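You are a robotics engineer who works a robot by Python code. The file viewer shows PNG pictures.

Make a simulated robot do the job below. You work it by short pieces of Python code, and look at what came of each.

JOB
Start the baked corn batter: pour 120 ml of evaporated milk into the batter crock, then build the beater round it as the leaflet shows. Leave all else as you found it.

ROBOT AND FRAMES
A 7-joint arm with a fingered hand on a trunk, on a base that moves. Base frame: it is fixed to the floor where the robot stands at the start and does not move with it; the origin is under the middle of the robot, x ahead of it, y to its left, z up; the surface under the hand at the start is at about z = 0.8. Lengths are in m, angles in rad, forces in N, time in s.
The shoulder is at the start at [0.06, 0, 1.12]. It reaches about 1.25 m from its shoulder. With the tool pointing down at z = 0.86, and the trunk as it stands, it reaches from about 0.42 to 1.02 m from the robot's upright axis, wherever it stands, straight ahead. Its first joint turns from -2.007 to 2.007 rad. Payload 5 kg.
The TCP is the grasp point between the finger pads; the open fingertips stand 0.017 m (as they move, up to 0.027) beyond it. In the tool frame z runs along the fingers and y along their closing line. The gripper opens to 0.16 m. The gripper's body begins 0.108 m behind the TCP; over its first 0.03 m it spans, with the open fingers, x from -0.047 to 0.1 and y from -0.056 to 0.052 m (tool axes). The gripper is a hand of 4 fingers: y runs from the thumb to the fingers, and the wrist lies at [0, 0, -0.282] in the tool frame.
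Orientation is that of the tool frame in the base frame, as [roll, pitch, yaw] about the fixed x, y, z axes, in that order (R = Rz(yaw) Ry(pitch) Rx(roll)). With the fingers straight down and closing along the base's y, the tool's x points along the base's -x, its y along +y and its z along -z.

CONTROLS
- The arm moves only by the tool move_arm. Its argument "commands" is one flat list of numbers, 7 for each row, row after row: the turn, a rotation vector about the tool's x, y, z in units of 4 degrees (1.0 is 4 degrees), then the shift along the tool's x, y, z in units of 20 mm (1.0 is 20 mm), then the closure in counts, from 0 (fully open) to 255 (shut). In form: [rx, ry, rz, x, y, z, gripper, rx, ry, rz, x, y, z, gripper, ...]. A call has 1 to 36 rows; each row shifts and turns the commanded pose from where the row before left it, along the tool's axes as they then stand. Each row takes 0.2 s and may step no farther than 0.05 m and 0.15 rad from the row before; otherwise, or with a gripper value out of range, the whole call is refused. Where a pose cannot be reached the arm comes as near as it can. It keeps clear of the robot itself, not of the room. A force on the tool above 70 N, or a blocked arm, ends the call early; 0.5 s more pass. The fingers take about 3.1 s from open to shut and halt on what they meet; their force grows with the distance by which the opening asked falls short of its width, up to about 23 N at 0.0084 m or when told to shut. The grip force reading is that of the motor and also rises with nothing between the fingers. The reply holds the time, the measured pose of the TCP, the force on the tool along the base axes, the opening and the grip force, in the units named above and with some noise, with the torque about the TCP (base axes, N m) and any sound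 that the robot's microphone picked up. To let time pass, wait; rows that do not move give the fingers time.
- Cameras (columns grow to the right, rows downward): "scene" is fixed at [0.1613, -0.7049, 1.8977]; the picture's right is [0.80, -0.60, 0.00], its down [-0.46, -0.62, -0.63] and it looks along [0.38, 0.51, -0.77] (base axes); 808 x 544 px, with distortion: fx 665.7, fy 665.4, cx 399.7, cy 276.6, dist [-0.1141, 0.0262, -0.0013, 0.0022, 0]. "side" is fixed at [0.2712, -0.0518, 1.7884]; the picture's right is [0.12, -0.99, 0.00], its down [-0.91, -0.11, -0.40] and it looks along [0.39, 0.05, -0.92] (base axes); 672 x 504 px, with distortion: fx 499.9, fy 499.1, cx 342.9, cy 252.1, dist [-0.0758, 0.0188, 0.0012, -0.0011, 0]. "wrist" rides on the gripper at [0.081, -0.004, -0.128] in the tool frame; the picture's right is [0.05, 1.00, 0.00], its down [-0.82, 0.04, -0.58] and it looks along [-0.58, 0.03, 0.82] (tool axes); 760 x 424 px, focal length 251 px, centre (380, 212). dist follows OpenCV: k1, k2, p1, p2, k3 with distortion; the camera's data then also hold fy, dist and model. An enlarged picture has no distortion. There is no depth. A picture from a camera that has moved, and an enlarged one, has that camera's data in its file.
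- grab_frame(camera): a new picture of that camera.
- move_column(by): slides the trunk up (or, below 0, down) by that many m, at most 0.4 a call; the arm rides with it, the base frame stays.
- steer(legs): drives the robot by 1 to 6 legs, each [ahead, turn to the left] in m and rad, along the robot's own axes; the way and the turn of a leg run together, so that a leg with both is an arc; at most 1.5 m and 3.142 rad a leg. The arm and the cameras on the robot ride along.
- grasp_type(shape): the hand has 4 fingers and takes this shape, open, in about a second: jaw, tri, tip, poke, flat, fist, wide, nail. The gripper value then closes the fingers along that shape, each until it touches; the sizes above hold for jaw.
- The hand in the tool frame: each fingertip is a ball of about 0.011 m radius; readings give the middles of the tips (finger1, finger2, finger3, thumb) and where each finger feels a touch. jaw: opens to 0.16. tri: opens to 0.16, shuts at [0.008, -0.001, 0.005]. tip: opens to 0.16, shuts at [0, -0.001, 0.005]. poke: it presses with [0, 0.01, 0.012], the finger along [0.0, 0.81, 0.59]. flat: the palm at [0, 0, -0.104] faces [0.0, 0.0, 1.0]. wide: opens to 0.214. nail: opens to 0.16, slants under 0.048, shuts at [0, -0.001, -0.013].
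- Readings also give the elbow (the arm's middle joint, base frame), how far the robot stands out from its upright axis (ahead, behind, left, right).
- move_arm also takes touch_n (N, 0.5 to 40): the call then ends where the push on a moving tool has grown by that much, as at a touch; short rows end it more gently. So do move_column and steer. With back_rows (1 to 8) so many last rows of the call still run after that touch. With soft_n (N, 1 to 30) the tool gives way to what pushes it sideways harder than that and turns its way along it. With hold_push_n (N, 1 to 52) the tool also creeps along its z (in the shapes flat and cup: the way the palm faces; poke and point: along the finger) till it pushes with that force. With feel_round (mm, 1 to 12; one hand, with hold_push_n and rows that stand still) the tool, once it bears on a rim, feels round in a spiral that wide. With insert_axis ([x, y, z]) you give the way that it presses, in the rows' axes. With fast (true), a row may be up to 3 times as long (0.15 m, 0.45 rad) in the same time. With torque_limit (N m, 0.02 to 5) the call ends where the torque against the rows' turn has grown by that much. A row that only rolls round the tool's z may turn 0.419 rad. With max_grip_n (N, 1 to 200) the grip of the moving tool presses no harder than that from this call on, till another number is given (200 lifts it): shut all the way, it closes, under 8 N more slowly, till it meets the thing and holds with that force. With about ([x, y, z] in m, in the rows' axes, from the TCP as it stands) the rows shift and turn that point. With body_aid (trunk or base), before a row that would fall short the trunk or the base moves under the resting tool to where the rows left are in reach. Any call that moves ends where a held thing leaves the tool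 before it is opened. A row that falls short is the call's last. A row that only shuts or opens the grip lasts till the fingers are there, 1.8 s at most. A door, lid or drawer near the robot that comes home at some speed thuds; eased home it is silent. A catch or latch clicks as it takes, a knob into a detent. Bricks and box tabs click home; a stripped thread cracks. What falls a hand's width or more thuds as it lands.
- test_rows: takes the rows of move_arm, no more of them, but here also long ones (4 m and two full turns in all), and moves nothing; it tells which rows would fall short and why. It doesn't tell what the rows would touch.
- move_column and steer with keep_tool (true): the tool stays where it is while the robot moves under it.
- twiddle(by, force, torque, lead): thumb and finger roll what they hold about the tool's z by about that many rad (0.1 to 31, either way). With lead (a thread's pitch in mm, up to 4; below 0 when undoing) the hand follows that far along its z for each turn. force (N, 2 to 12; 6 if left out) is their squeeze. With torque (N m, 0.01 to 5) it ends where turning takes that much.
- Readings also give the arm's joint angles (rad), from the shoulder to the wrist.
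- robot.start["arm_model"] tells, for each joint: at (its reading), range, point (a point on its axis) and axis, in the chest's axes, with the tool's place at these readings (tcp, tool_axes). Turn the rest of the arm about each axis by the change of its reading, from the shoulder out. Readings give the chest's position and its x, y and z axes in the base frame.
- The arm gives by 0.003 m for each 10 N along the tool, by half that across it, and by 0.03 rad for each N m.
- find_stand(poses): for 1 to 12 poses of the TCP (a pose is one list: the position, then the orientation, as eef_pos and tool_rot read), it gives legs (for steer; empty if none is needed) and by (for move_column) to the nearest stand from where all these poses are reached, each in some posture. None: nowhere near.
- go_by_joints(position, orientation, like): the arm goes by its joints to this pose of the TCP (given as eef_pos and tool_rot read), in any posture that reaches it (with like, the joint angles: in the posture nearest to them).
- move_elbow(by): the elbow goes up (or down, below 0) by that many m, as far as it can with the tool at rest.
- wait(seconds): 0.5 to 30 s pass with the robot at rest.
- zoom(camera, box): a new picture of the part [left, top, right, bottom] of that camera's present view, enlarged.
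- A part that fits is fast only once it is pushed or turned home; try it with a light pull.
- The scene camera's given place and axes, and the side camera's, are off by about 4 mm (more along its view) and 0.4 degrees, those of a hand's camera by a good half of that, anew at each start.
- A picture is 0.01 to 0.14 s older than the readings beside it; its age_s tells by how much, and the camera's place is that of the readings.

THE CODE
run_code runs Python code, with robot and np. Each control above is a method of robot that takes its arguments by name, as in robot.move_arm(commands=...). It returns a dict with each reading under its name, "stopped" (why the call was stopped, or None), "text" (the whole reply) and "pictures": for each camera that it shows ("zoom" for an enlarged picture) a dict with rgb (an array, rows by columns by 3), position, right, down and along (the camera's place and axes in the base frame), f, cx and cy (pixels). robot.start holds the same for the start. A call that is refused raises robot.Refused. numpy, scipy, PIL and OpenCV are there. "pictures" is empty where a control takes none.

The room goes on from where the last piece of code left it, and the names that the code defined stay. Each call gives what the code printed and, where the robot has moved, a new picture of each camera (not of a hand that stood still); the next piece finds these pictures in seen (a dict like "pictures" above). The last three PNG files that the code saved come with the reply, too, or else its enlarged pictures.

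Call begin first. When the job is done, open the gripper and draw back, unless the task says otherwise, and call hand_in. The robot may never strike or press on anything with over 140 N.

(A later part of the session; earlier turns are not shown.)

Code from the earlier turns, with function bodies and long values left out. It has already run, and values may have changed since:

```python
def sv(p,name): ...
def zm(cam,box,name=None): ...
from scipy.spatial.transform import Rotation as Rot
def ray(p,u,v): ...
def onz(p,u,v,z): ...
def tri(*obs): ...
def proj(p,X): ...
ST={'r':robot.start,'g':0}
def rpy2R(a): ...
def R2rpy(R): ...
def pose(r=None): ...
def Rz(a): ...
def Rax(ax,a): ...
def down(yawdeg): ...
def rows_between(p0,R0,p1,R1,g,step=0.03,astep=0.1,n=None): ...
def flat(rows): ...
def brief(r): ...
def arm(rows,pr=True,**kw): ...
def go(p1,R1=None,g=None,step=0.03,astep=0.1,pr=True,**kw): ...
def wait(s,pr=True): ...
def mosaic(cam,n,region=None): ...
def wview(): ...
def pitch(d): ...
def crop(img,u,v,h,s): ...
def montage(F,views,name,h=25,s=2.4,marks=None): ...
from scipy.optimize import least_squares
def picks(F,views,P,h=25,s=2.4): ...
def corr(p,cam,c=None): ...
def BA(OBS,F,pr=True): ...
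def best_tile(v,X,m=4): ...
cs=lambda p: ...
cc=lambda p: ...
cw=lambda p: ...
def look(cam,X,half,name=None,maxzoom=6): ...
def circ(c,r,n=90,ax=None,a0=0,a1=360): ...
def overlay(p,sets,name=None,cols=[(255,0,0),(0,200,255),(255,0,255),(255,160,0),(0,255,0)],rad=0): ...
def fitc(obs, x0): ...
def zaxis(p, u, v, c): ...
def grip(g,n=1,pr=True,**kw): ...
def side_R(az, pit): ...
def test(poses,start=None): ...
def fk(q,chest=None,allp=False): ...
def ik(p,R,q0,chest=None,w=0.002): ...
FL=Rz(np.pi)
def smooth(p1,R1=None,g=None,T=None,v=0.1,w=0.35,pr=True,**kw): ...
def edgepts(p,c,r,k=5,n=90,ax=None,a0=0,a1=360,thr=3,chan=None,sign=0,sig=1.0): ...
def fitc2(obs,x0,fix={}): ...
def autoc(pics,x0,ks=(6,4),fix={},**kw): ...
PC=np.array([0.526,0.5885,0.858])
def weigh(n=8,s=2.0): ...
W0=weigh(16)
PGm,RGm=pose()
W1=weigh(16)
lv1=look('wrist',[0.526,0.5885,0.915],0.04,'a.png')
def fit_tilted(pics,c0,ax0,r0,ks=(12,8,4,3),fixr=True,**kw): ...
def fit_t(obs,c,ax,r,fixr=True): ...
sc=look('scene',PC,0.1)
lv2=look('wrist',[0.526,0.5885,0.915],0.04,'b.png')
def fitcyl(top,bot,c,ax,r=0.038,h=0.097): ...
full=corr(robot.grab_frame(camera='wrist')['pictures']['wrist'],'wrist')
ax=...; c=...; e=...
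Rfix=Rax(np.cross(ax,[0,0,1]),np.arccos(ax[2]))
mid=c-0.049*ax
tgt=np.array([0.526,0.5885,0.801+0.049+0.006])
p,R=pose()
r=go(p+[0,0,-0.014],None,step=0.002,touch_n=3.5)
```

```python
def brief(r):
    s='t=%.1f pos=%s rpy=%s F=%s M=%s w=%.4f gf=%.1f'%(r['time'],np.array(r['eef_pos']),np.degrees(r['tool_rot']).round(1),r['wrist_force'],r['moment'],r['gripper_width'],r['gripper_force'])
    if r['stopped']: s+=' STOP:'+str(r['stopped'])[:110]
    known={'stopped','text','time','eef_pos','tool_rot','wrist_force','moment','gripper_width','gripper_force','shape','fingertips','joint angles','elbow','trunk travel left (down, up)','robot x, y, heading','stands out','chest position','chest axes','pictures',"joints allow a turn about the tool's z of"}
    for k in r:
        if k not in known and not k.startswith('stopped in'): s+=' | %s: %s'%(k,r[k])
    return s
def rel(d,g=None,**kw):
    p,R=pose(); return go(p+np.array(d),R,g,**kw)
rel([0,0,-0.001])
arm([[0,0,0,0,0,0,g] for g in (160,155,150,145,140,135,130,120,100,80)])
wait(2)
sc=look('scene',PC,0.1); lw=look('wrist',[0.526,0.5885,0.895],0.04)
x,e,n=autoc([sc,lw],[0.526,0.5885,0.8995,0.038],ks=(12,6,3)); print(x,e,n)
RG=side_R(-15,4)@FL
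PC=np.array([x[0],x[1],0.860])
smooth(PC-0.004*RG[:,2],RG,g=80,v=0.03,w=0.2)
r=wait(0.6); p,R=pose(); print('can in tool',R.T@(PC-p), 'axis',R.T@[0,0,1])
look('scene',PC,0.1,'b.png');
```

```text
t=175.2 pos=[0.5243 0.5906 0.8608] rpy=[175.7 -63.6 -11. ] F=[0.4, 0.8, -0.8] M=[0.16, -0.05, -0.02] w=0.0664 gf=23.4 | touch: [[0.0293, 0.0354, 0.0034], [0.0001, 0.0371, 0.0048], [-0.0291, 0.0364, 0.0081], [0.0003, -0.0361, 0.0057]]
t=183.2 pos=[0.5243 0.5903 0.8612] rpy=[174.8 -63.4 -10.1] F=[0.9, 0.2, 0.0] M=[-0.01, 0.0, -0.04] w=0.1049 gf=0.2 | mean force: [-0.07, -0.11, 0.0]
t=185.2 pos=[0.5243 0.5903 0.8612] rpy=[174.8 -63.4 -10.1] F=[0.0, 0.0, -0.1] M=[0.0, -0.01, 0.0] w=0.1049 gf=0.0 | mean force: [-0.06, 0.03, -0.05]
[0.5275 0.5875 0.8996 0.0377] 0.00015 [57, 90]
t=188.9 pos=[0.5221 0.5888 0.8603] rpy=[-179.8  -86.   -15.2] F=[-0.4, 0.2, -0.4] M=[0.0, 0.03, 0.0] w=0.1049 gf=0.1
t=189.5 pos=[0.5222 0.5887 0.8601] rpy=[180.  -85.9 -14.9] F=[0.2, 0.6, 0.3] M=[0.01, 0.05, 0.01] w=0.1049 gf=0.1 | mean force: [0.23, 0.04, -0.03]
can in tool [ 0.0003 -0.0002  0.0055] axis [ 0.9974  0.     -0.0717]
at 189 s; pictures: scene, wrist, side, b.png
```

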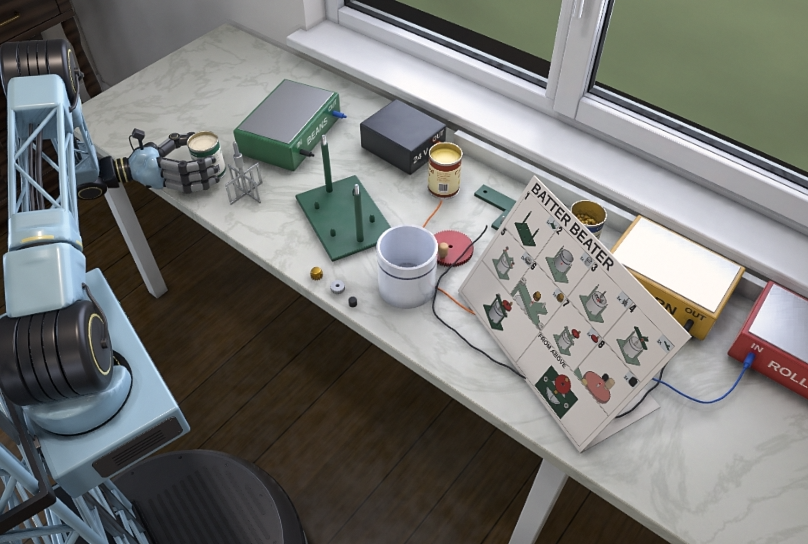

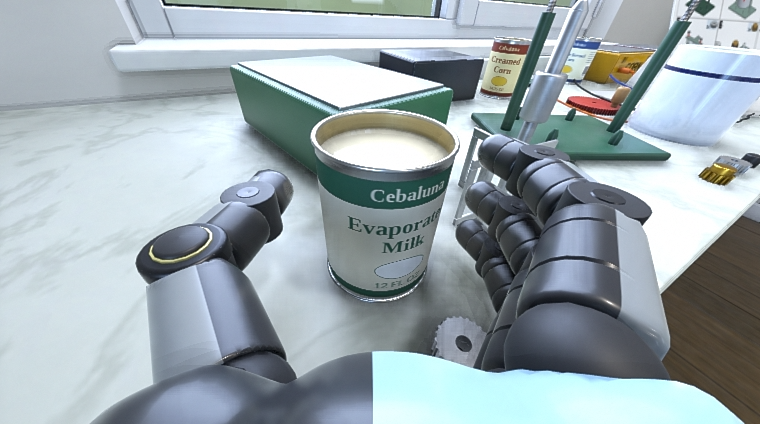

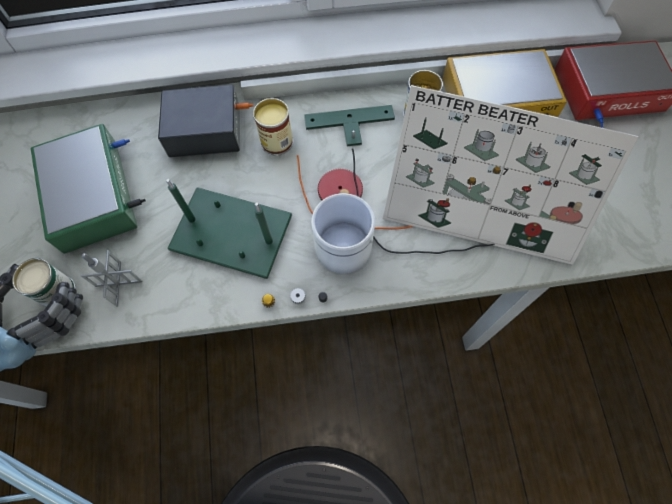

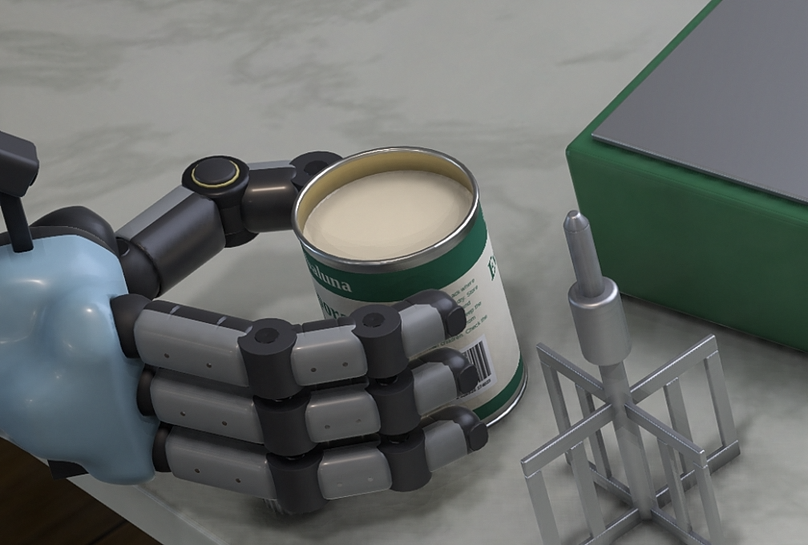

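```python
CR=np.array([0.7007,0.0006,0.9236])
def simpath(path,qq=None):
    qq=np.array(ST['r']['joint angles']) if qq is None else qq; pp,RR=pose()
    for p1,R1 in path:
        rv=Rot.from_matrix(RR.T@R1).as_rotvec()
        for s_ in np.linspace(0,1,6)[1:]:
            qq,e=ik(pp+(np.array(p1)-pp)*s_,RR@Rot.from_rotvec(rv*s_).as_matrix(),qq)
        pp,RR=np.array(p1),R1
        print(np.round(p1,3),qq.round(2),round(e,4),fk(qq,allp=True)[2][[3,5]].round(2).tolist())
AZ=-50
def canpose(tilt,lipoff,lowz,az=AZ):
    # returns can top centre and rotation from the upright frame; lip = lowest rim point, low = lowest bottom edge
    d=np.array([np.cos(np.radians(az)),np.sin(np.radians(az)),0]); t=np.radians(tilt)
    ax=np.cos(t)*np.array([0,0,1.])+np.sin(t)*d; f=np.cos(t)*d-np.sin(t)*np.array([0,0,1.])
    lip=np.array([CR[0],CR[1],0])+lipoff*d+[0,0,lowz+0.099*np.cos(t)]
    return lip-0.037*f,ax,f
def toolpose(tilt,lipoff,lowz):
    c,ax,f=canpose(tilt,lipoff,lowz); return c-0.04*ax-0.003*f,side_R(AZ,4+tilt)@FL
path=[([0.524,0.588,1.07],RG),([0.60,0.30,1.07],side_R(-35,4)@FL),toolpose(0,0.012,1.0),toolpose(0,0.012,0.938),toolpose(17,0.012,0.938),toolpose(35,0.015,0.938),toolpose(52,0.022,0.938)]
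simpath(path); test(path)
```

```text
[0.524 0.588 1.07 ] [-1.15  0.8   0.19  1.73 -1.63  1.61 -2.19] 0.0 [[0.21, 0.36, 1.44], [0.25, 0.66, 1.09]]
[0.6  0.3  1.07] [-0.92  0.64  0.07  2.09 -1.54  1.55 -1.98] 0.0 [[0.26, 0.27, 1.49], [0.37, 0.46, 1.09]]
[0.683 0.022 1.059] [-0.61  0.61 -0.13  2.22 -1.72  1.37 -1.86] 0.0 [[0.33, 0.18, 1.5], [0.5, 0.24, 1.08]]
[0.683 0.022 0.997] [-0.61  0.74 -0.13  2.2  -1.72  1.38 -1.75] 0.0 [[0.37, 0.2, 1.46], [0.5, 0.24, 1.02]]
[0.676 0.03  1.006] [-0.53  0.55 -0.05  2.22 -1.63  1.13 -1.96] 0.0 [[0.32, 0.15, 1.52], [0.51, 0.23, 1.11]]
[0.675 0.032 1.009] [-0.4   0.41  0.    2.19 -1.4   0.86 -2.28] 0.0 [[0.28, 0.09, 1.56], [0.53, 0.2, 1.19]]
[0.679 0.027 1.006] [-0.2   0.36  0.09  2.11 -1.02  0.69 -2.74] 0.0 [[0.27, 0.05, 1.57], [0.58, 0.15, 1.24]]
10 every row is in reach
fingertips at the last pose, as now bent (base frame): [[0.648, -0.037, 1.017], [0.632, -0.019, 1.0], [0.616, 0.001, 0.984], [0.732, 0.067, 1.002]]
at 189 s; pictures: scene, wrist, side
```

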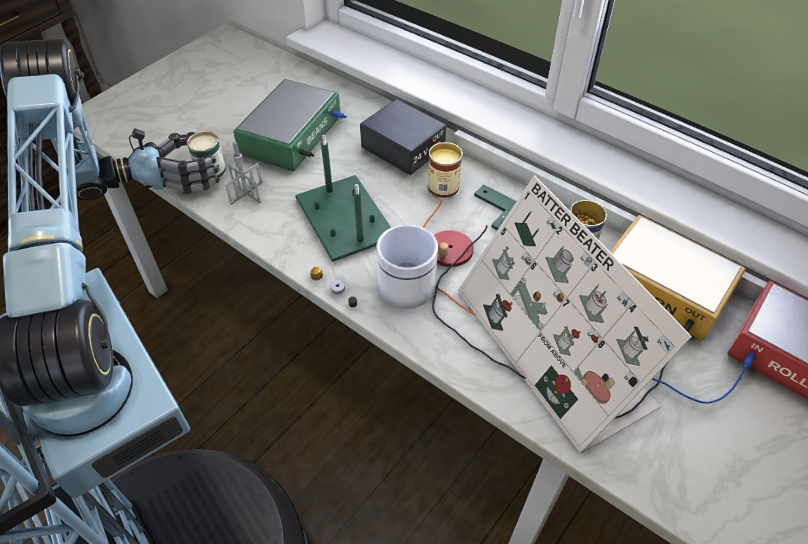

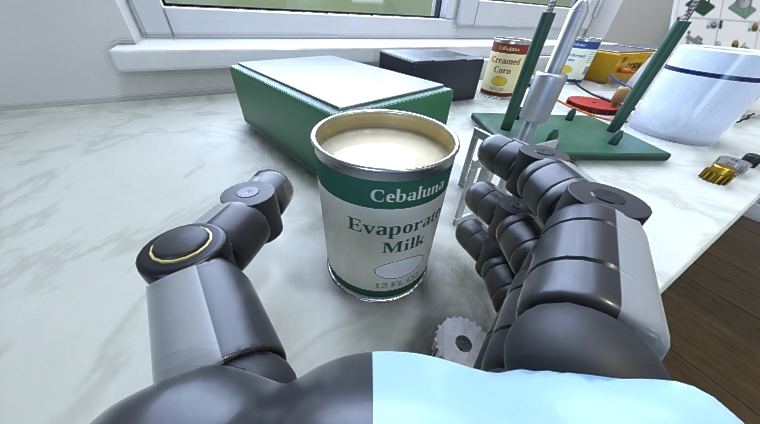

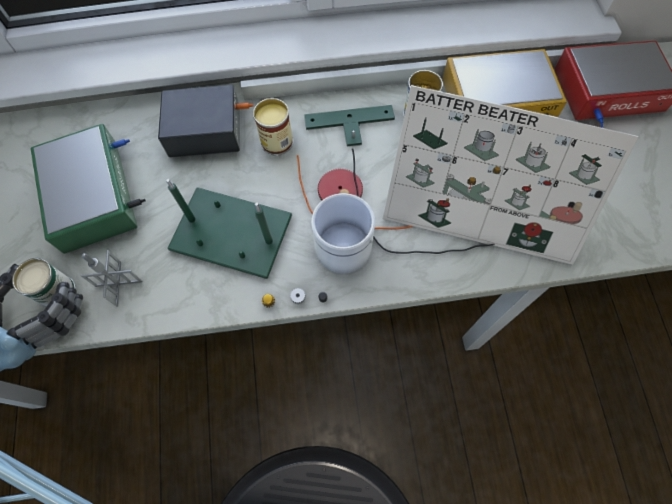

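```python
p,R=pose(); go(p+0.002*R[:,2],R)
r=arm([[0,0,0,0,0,0,g] for g in (110,125,134,142,150,160,180)]+[[0,0,0,0,0,0,180]]*2)
PGm,RGm=pose()
lg=look('wrist',[0.526,0.5885,0.895],0.045)
smooth(PGm+[0,0,0.02],None,v=0.02)
wait(5)
p,R=pose()
lv1=look('wrist',[0.526,0.5885,0.915],0.045,'a.png')
sc=look('scene',PC,0.1,'b.png')
print(fit_tilted([lg],[0.5275,0.5875,0.8996],[0,0,1],0.038,ks=(8,4,2)))
print(fit_tilted([lv1],[0.5275,0.5875,0.9196],[0,0,1],0.038,ks=(8,4,2)))
```

```text
t=189.9 pos=[0.5246 0.5895 0.8598] rpy=[179.9 -85.9 -14.8] F=[0.4, 0.6, 0.4] M=[-0.01, -0.02, 0.02] w=0.1049 gf=0.1
t=193.7 pos=[0.5247 0.5897 0.8599] rpy=[179.9 -85.9 -14.8] F=[0.6, 1.1, 0.2] M=[0.0, -0.03, 0.02] w=0.0671 gf=23.3 | mean force: [0.08, 0.06, 0.05] | touch: [[0.0303, 0.0362, 0.0049], [-0.0002, 0.0369, 0.0047], [-0.0297, 0.0368, 0.0052], [-0.0008, -0.0362, 0.0051]]
t=195.8 pos=[0.5255 0.5883 0.8787] rpy=[179.7 -85.9 -14.8] F=[0.4, 0.7, -3.9] M=[0.01, 0.04, 0.01] w=0.0671 gf=23.1 | touch: [[0.0302, 0.0364, 0.0053], [0.0005, 0.0369, 0.0046], [-0.0302, 0.0366, 0.005], [0.0006, -0.0367, 0.0037]]
t=200.9 pos=[0.5255 0.5882 0.8785] rpy=[179.8 -85.9 -14.8] F=[0.0, 0.4, -4.1] M=[0.01, 0.01, -0.01] w=0.0671 gf=23.1 | mean force: [0.04, 0.06, -4.14] | touch: [[0.0305, 0.0364, 0.005], [0.0008, 0.0368, 0.0051], [-0.0299, 0.0375, 0.0048], [0.0002, -0.0365, 0.0039]]
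(array([0.5281, 0.5875, 0.9   ]), array([-0.0027,  0.0081,  1.    ]), 0.038, 8.183217206442217e-05)
(array([0.5287, 0.5869, 0.9196]), array([0.0028, 0.0118, 0.9999]), 0.038, 0.00013194342882344445)
at 201 s; pictures: scene, wrist, side, a.png, b.png
```

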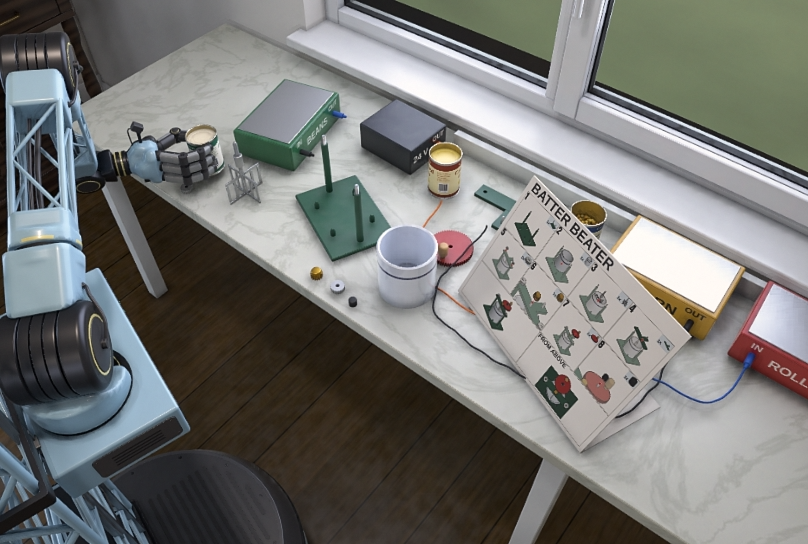

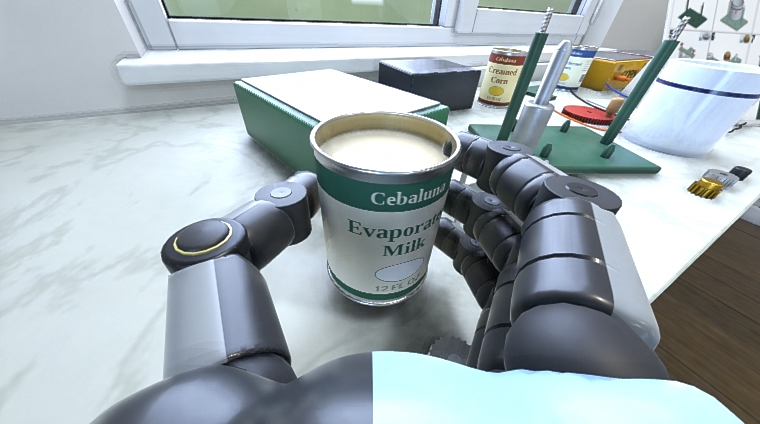

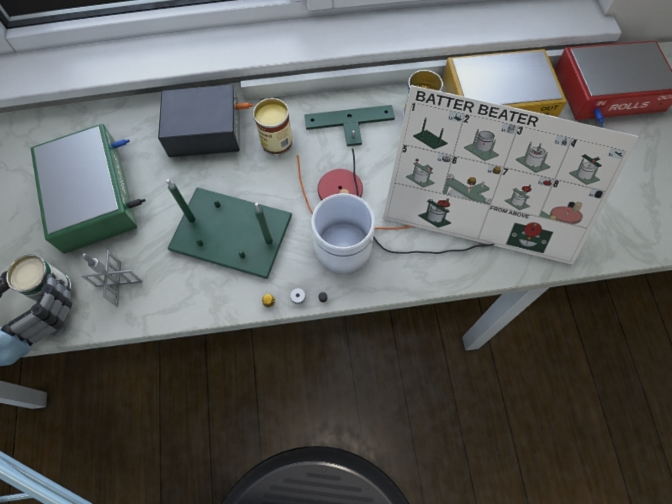

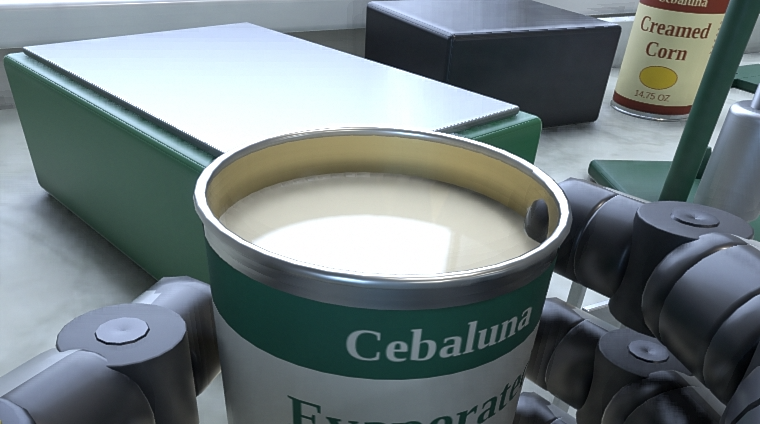

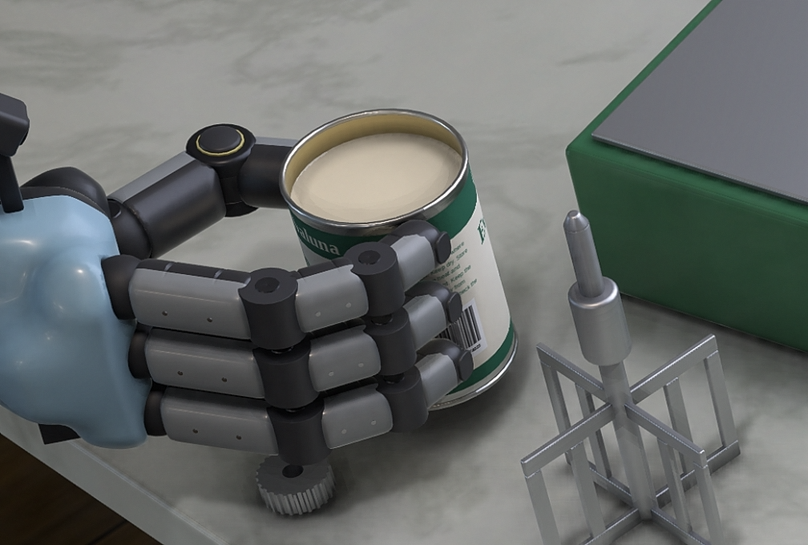

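```python
smooth([0.524,0.588,1.07],RG,v=0.06)
smooth([0.60,0.30,1.07],side_R(-35,4)@FL,v=0.07)
smooth(*toolpose(0,0.012,1.005),v=0.07)
smooth(*toolpose(0,0.012,0.938),v=0.04)
def canfit(name=None):
    p,R=pose(); c0=p+R@CT; a0=R@AT
    lv=look('wrist',c0,0.045,name)
    c,a,_,e=fit_tilted([lv],c0,a0,0.038,ks=(10,5,2))
    return c,a,R.T@(c-p),R.T@a,e,lv
CT=RGm.T@(np.array([0.5281,0.5875,0.9])-PGm); AT=RGm.T@np.array([0,0,1.])
print(CT,AT)
W1=weigh(6,5); print(W1)
print(canfit('a.png')[:5])
look('scene',[0.7,0,0.95],0.12,'b.png');
```

```text
t=206.4 pos=[0.5234 0.5887 1.0718] rpy=[-180.   -85.8  -15.1] F=[-0.5, 0.4, -4.1] M=[0.02, 0.01, 0.0] w=0.0671 gf=23.2 | touch: [[0.0295, 0.0362, 0.0051], [-0.0004, 0.0373, 0.005], [-0.0301, 0.0374, 0.0055], [-0.0002, -0.0353, 0.0038]]
t=213.6 pos=[0.5991 0.2994 1.0694] rpy=[-179.8  -86.2  -34.9] F=[1.3, -1.0, -4.4] M=[0.01, 0.0, 0.0] w=0.0669 gf=23.1 | touch: [[0.0304, 0.0357, 0.0058], [0.0006, 0.0366, 0.0055], [-0.0304, 0.0365, 0.0048], [0.0004, -0.0357, 0.0044]]
t=220.6 pos=[0.6826 0.0202 1.0632] rpy=[180.  -86.  -50.4] F=[-1.4, 0.4, -4.7] M=[-0.01, 0.0, 0.01] w=0.0669 gf=23.5 | touch: [[0.0299, 0.0357, 0.0054], [-0.0002, 0.0369, 0.005], [-0.0296, 0.0371, 0.0057], [0.0003, -0.0364, 0.0035]]
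t=223.7 pos=[0.6817 0.0243 0.9971] rpy=[180.  -86.1 -49.9] F=[0.3, -0.1, -3.6] M=[-0.01, 0.04, -0.03] w=0.0669 gf=23.1 | touch: [[0.0309, 0.0358, 0.0047], [-0.0001, 0.0371, 0.0053], [-0.0292, 0.0369, 0.0053], [-0.0001, -0.036, 0.0039]]
[0.0403 0.0013 0.001 ] [ 0.9974  0.0001 -0.0717]
(array([-0.01  ,  0.    , -4.1967]), array([0.0439, 0.0062, 0.0154]))
(array([0.6837, 0.0206, 1.0369]), array([0.0074, 0.0148, 0.9999]), array([0.0399, 0.0009, 0.0014]), array([ 0.997 , -0.015 , -0.0753]), 0.00016651578108786355)
at 254 s; pictures: scene, wrist, side, a.png, b.png
```

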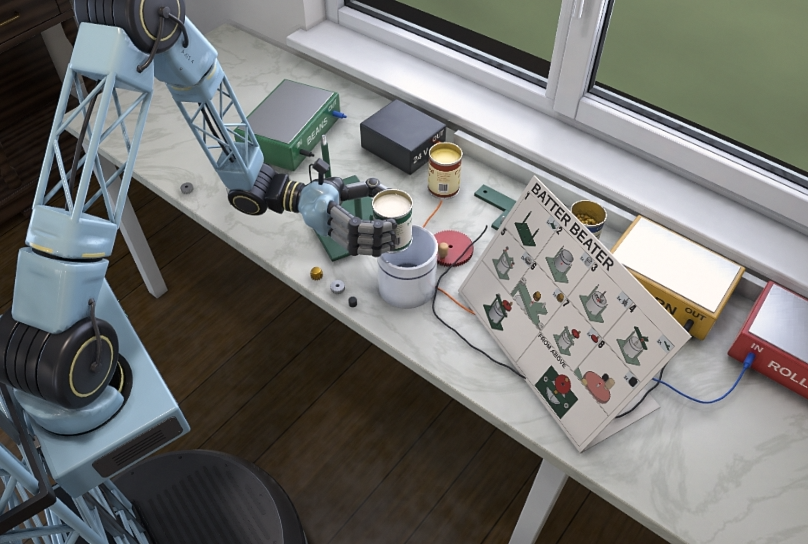

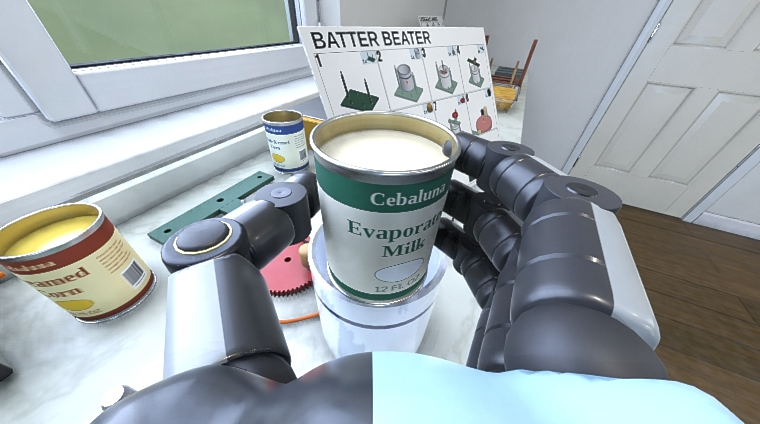

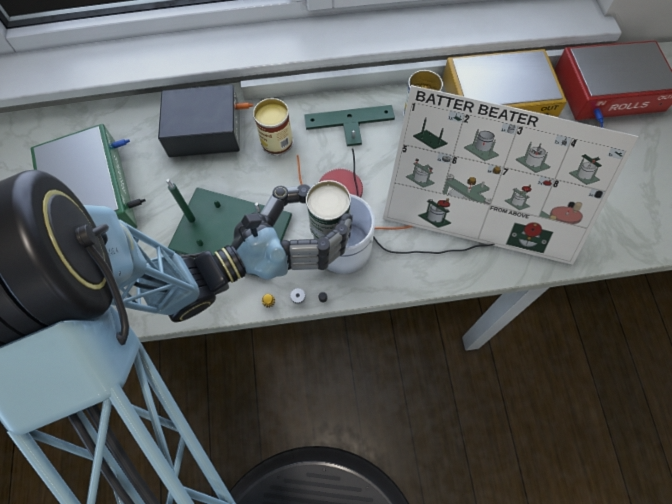

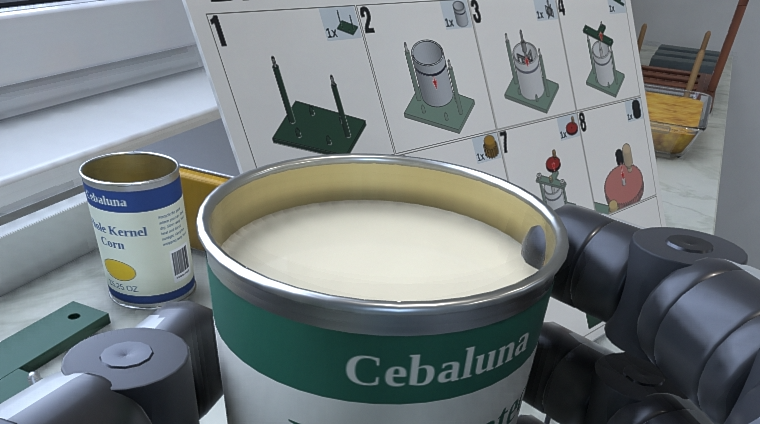

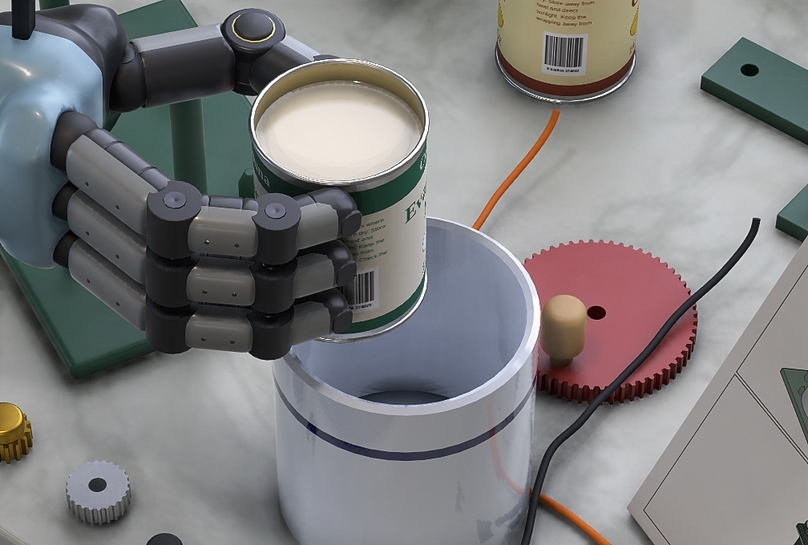

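```python
def rows_path(poses,g=None,start=None):
    p,R=start or pose(); rows=[]; g=ST['g'] if g is None else g
    for p1,R1 in poses:
        rows+=rows_between(p,R,np.array(p1,float),R1,g,0.045,0.14); p,R=np.array(p1,float),R1
    return rows
def tp(t): return toolpose(t,np.interp(t,[0,17,35,52],[0.008,0.008,0.013,0.02]),0.936)
def tilt_to(t0,t1,rate=6.0):
    n=int(np.clip(abs(t1-t0)/rate/0.2*1.4,3,34)); s=(1-np.cos(np.pi*np.arange(1,n+1)/n))/2
    return arm(rows_path([tp(t0+(t1-t0)*x) for x in s]))
tilt_to(0,14,8)
tilt_to(14,26,6)
look('scene',[0.7,0,0.95],0.12,'b.png');
look('side',[0.7,0,0.95],0.12,'c.png');
print(weigh(2,3))
print(canfit('a.png')[:5])
```

```text
t=256.5 pos=[0.6758 0.0312 1.0014] rpy=[-179.7  -72.   -50.1] F=[-0.7, 0.5, -4.2] M=[0.01, 0.01, -0.03] w=0.0669 gf=23.7 | touch: [[0.0298, 0.0363, 0.0044], [0.0008, 0.0368, 0.0051], [-0.0293, 0.0369, 0.0053], [-0.0003, -0.036, 0.0041]]
t=259.7 pos=[0.672  0.0344 1.0084] rpy=[-179.5  -59.9  -50.4] F=[0.7, -0.7, -4.0] M=[0.0, -0.02, 0.03] w=0.0669 gf=22.8 | touch: [[0.0294, 0.0362, 0.0046], [-0.0003, 0.0375, 0.0051], [-0.0295, 0.0369, 0.0049], [-0.0003, -0.0357, 0.004]]
(array([-0.13 , -0.015, -3.935]), array([0.    , 0.0247, 0.0177]))
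(array([0.6834, 0.0186, 1.0434]), array([ 0.2737, -0.35  ,  0.8958]), array([ 0.0401,  0.0014, -0.0008]), array([ 0.9978,  0.0119, -0.0656]), 0.00015410843717273554)
at 267 s; pictures: scene, wrist, side, b.png, c.png, a.png
```

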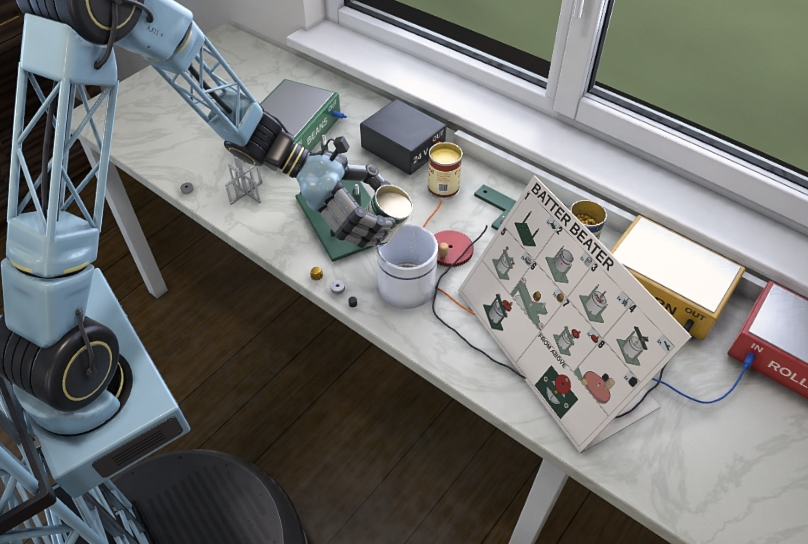

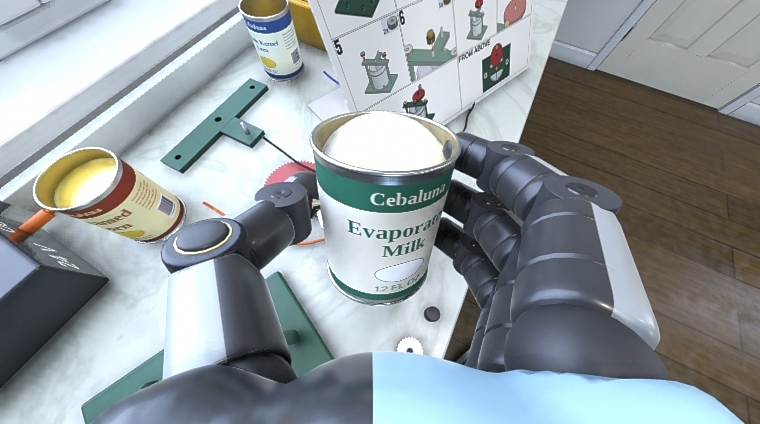

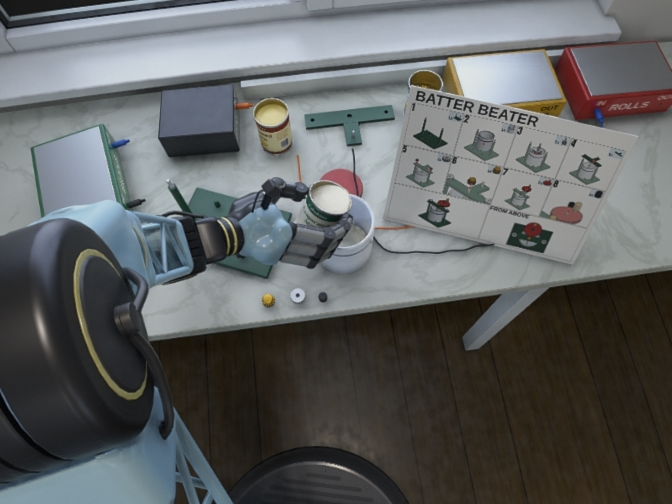

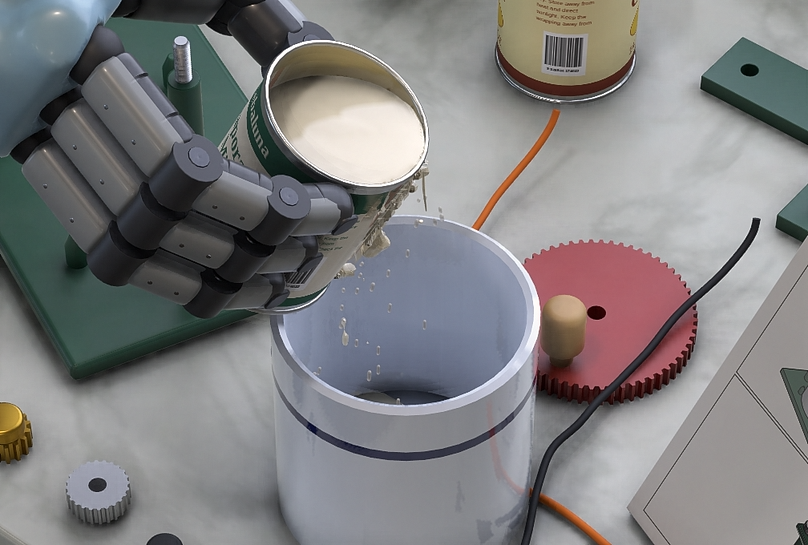

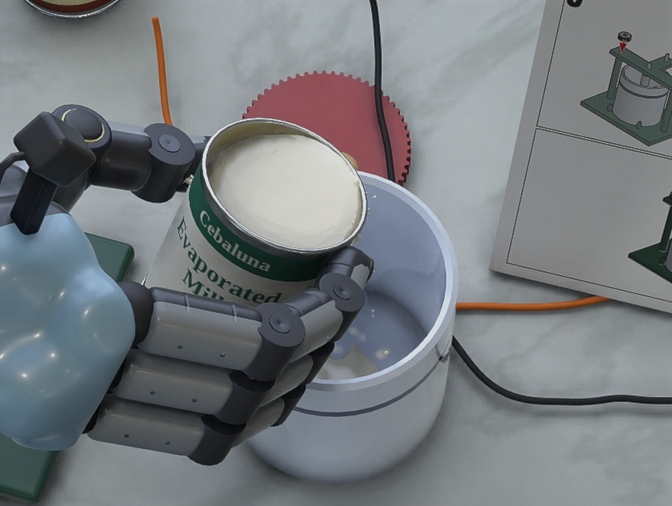

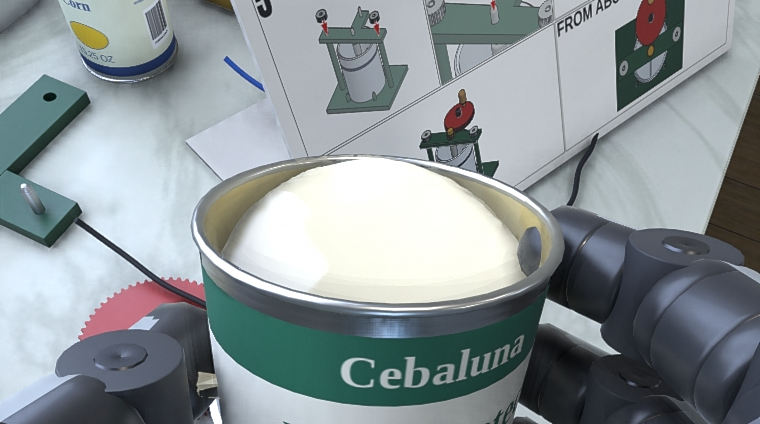

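```python
look('scene',[0.68,0.03,0.87],0.1,'a.png');
look('side',[0.68,0.03,0.85],0.09,'b.png');
p,R=pose(); c=p+R@CT; a=R@AT; f=np.array([0,0,-1.])+a*a[2]; f/=np.linalg.norm(f)
d=np.array([np.cos(np.radians(AZ)),np.sin(np.radians(AZ)),0]); lft=np.array([-d[1],d[0],0])
for P in (c+0.037*f,c+0.037*f-0.099*a): print(P,(P-CR)@d,(P-CR)@lft)
```

```text
[ 0.7057 -0.0082  1.0264] 0.00994719635113724 -0.0017720874469188677
[0.6781 0.0253 0.9374] -0.03346963280495396 -0.0014175869305282126
at 268 s; pictures: a.png, b.png
```

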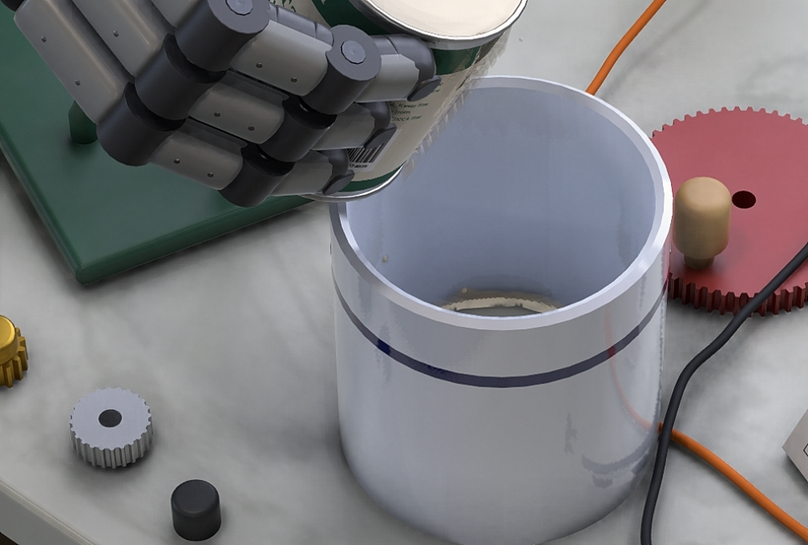

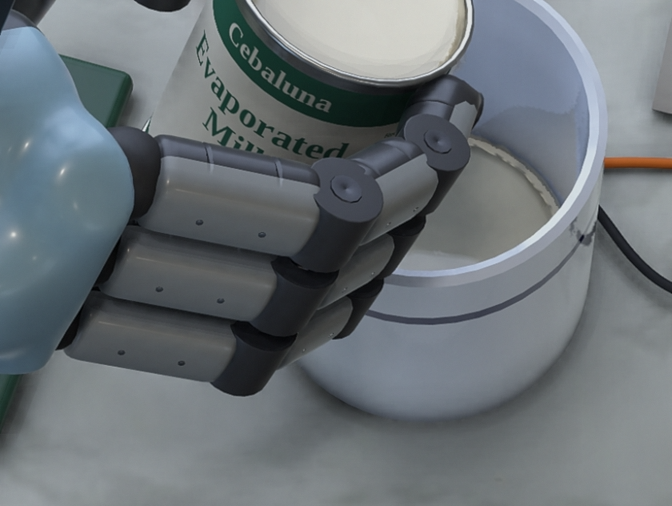

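```python
def tp(t): return toolpose(t,np.interp(t,[0,17,26,40,48,52],[0.008,0.008,0.014,0.024,0.028,0.03]),0.930)
smooth(*tp(26),v=0.01)
tilt_to(26,40,5)
look('scene',[0.7,0,0.95],0.12,'a.png');
wait(4)
print(weigh(4,5))
print(canfit()[:5])
look('scene',[0.68,0.03,0.87],0.1,'b.png');
look('side',[0.68,0.03,0.85],0.12,'c.png');
```

```text
t=269.7 pos=[0.6746 0.0299 1.0001] rpy=[179.6 -59.9 -49.5] F=[0.1, -0.6, -3.7] M=[-0.01, -0.02, 0.02] w=0.0669 gf=23.8 | touch: [[0.0298, 0.0358, 0.005], [0.0001, 0.0371, 0.0054], [-0.03, 0.0363, 0.0057], [0.0005, -0.036, 0.0035]]
t=273.7 pos=[0.6807 0.0247 1.0017] rpy=[-179.6  -46.1  -50.6] F=[-0.5, 0.2, -4.0] M=[-0.03, -0.03, -0.01] w=0.0669 gf=22.7 | touch: [[0.03, 0.0358, 0.0049], [0.0001, 0.0372, 0.0053], [-0.0299, 0.0367, 0.006], [-0.0001, -0.036, 0.0039]]
t=278.3 pos=[0.6809 0.0247 1.0017] rpy=[-179.6  -46.2  -50.5] F=[0.1, -0.2, -3.7] M=[0.0, -0.06, -0.02] w=0.0669 gf=22.9 | mean force: [-0.01, 0.0, -3.39] | touch: [[0.0303, 0.0356, 0.0054], [-0.0001, 0.0373, 0.0048], [-0.0301, 0.037, 0.0053], [-0.0006, -0.0361, 0.0037]]
(array([ 0.045 ,  0.05  , -3.4575]), array([0.041 , 0.0348, 0.0238]))
(array([0.6979, 0.0037, 1.0278]), array([ 0.4057, -0.4934,  0.7694]), array([0.0376, 0.0003, 0.0015]), array([ 0.9975,  0.0011, -0.0708]), 0.00010805115762445652)
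at 298 s; pictures: scene, wrist, side, a.png, b.png, c.png
```

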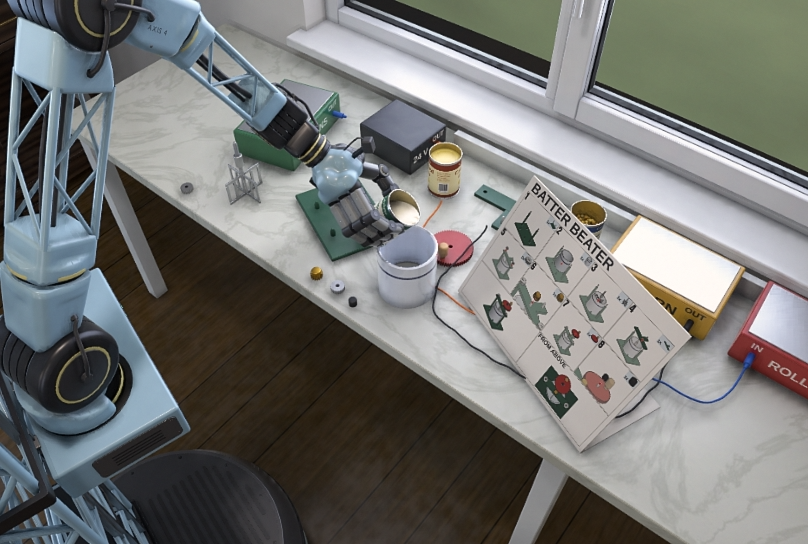

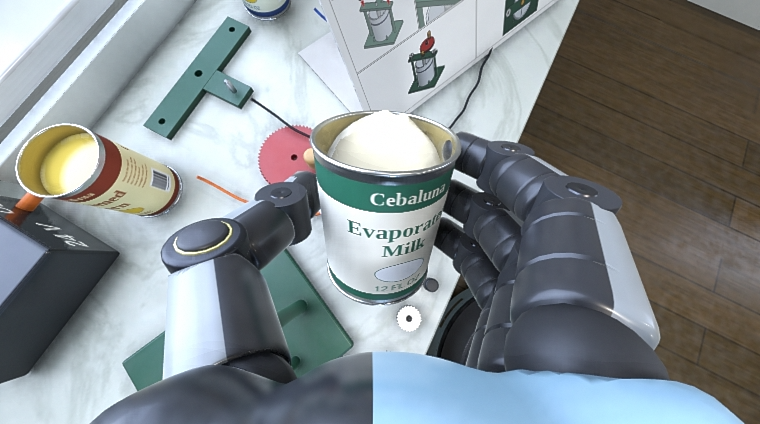

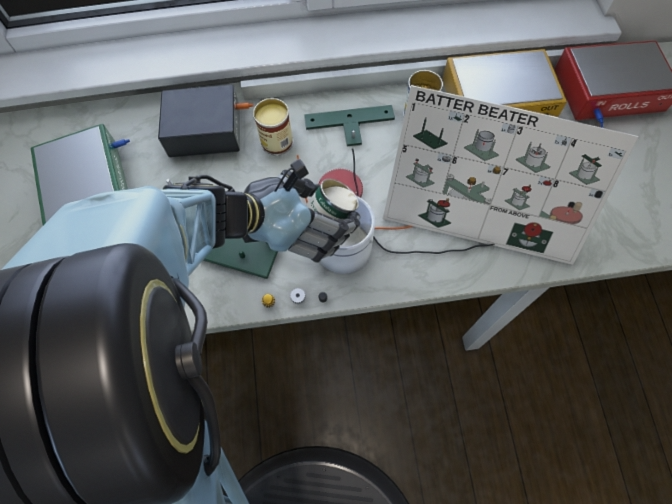

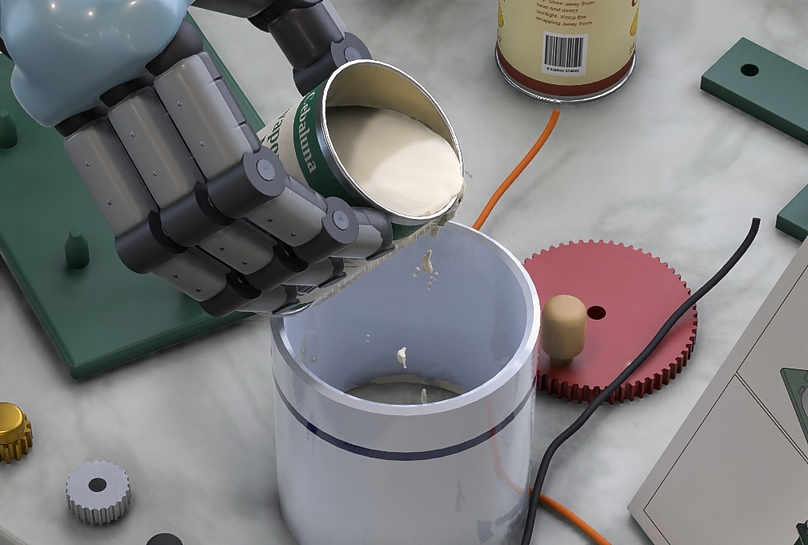

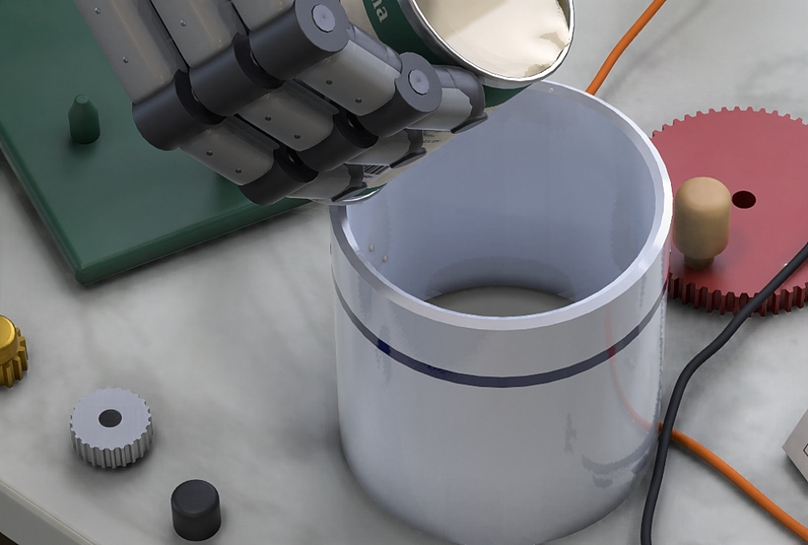

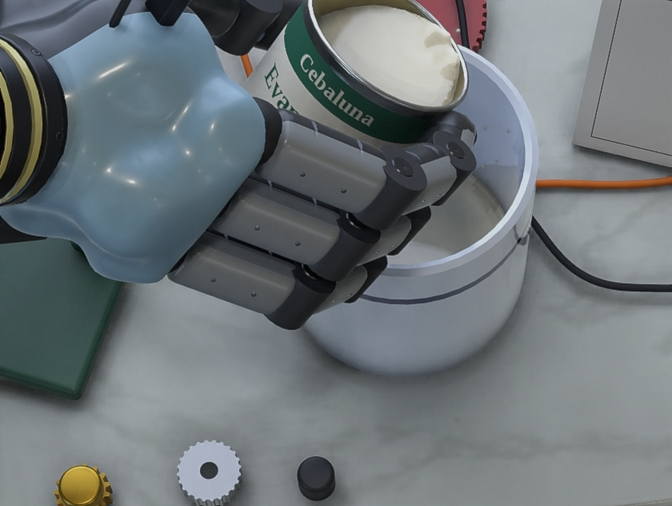

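```python
def tp(t): return toolpose(t,np.interp(t,[0,17,26,40,48,52],[0.008,0.008,0.014,0.022,0.0265,0.029]),0.9285)
smooth(*tp(40),v=0.01)
tilt_to(40,47.5,3.5)
look('scene',[0.7,0,0.95],0.12,'a.png');
wait(6)
print(weigh(8,5))
print(canfit()[:5])
look('scene',[0.70,0.0,0.87],0.12,'b.png');
look('side',[0.70,0.0,0.85],0.12,'c.png');
```

```text
t=299.5 pos=[0.6788 0.0271 1.0006] rpy=[-179.8  -45.8  -50.4] F=[0.3, 0.1, -4.4] M=[-0.02, -0.01, -0.01] w=0.0669 gf=23.4 | touch: [[0.0298, 0.0363, 0.0054], [-0.0001, 0.0368, 0.0053], [-0.0303, 0.0371, 0.0058], [0.0003, -0.0356, 0.0045]]
t=302.8 pos=[0.6812 0.0228 0.9975] rpy=[179.2 -38.5 -49.3] F=[0.4, -1.2, -3.8] M=[-0.05, -0.01, -0.02] w=0.0669 gf=22.7 | touch: [[0.0298, 0.0362, 0.005], [-0.0003, 0.0369, 0.0056], [-0.0299, 0.0374, 0.0054], [-0.0005, -0.0358, 0.004]]
t=309.5 pos=[0.6806 0.0249 0.9967] rpy=[179.2 -38.5 -49.4] F=[1.0, -0.7, -3.0] M=[-0.02, -0.01, 0.01] w=0.0669 gf=23.4 | mean force: [0.03, 0.02, -3.08] | touch: [[0.0299, 0.0353, 0.0052], [0.0008, 0.0361, 0.005], [-0.0294, 0.0366, 0.0049], [-0.0002, -0.0364, 0.0041]]
(array([-0.04  ,  0.02  , -3.0825]), array([0.0268, 0.0208, 0.0353]))
(array([0.6993, 0.0012, 1.022 ]), array([ 0.4687, -0.5626,  0.6811]), array([ 0.0393,  0.0012, -0.0009]), array([ 0.997 ,  0.0107, -0.076 ]), 0.0001165342488338092)
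at 350 s; pictures: scene, wrist, side, a.png, b.png, c.png
```

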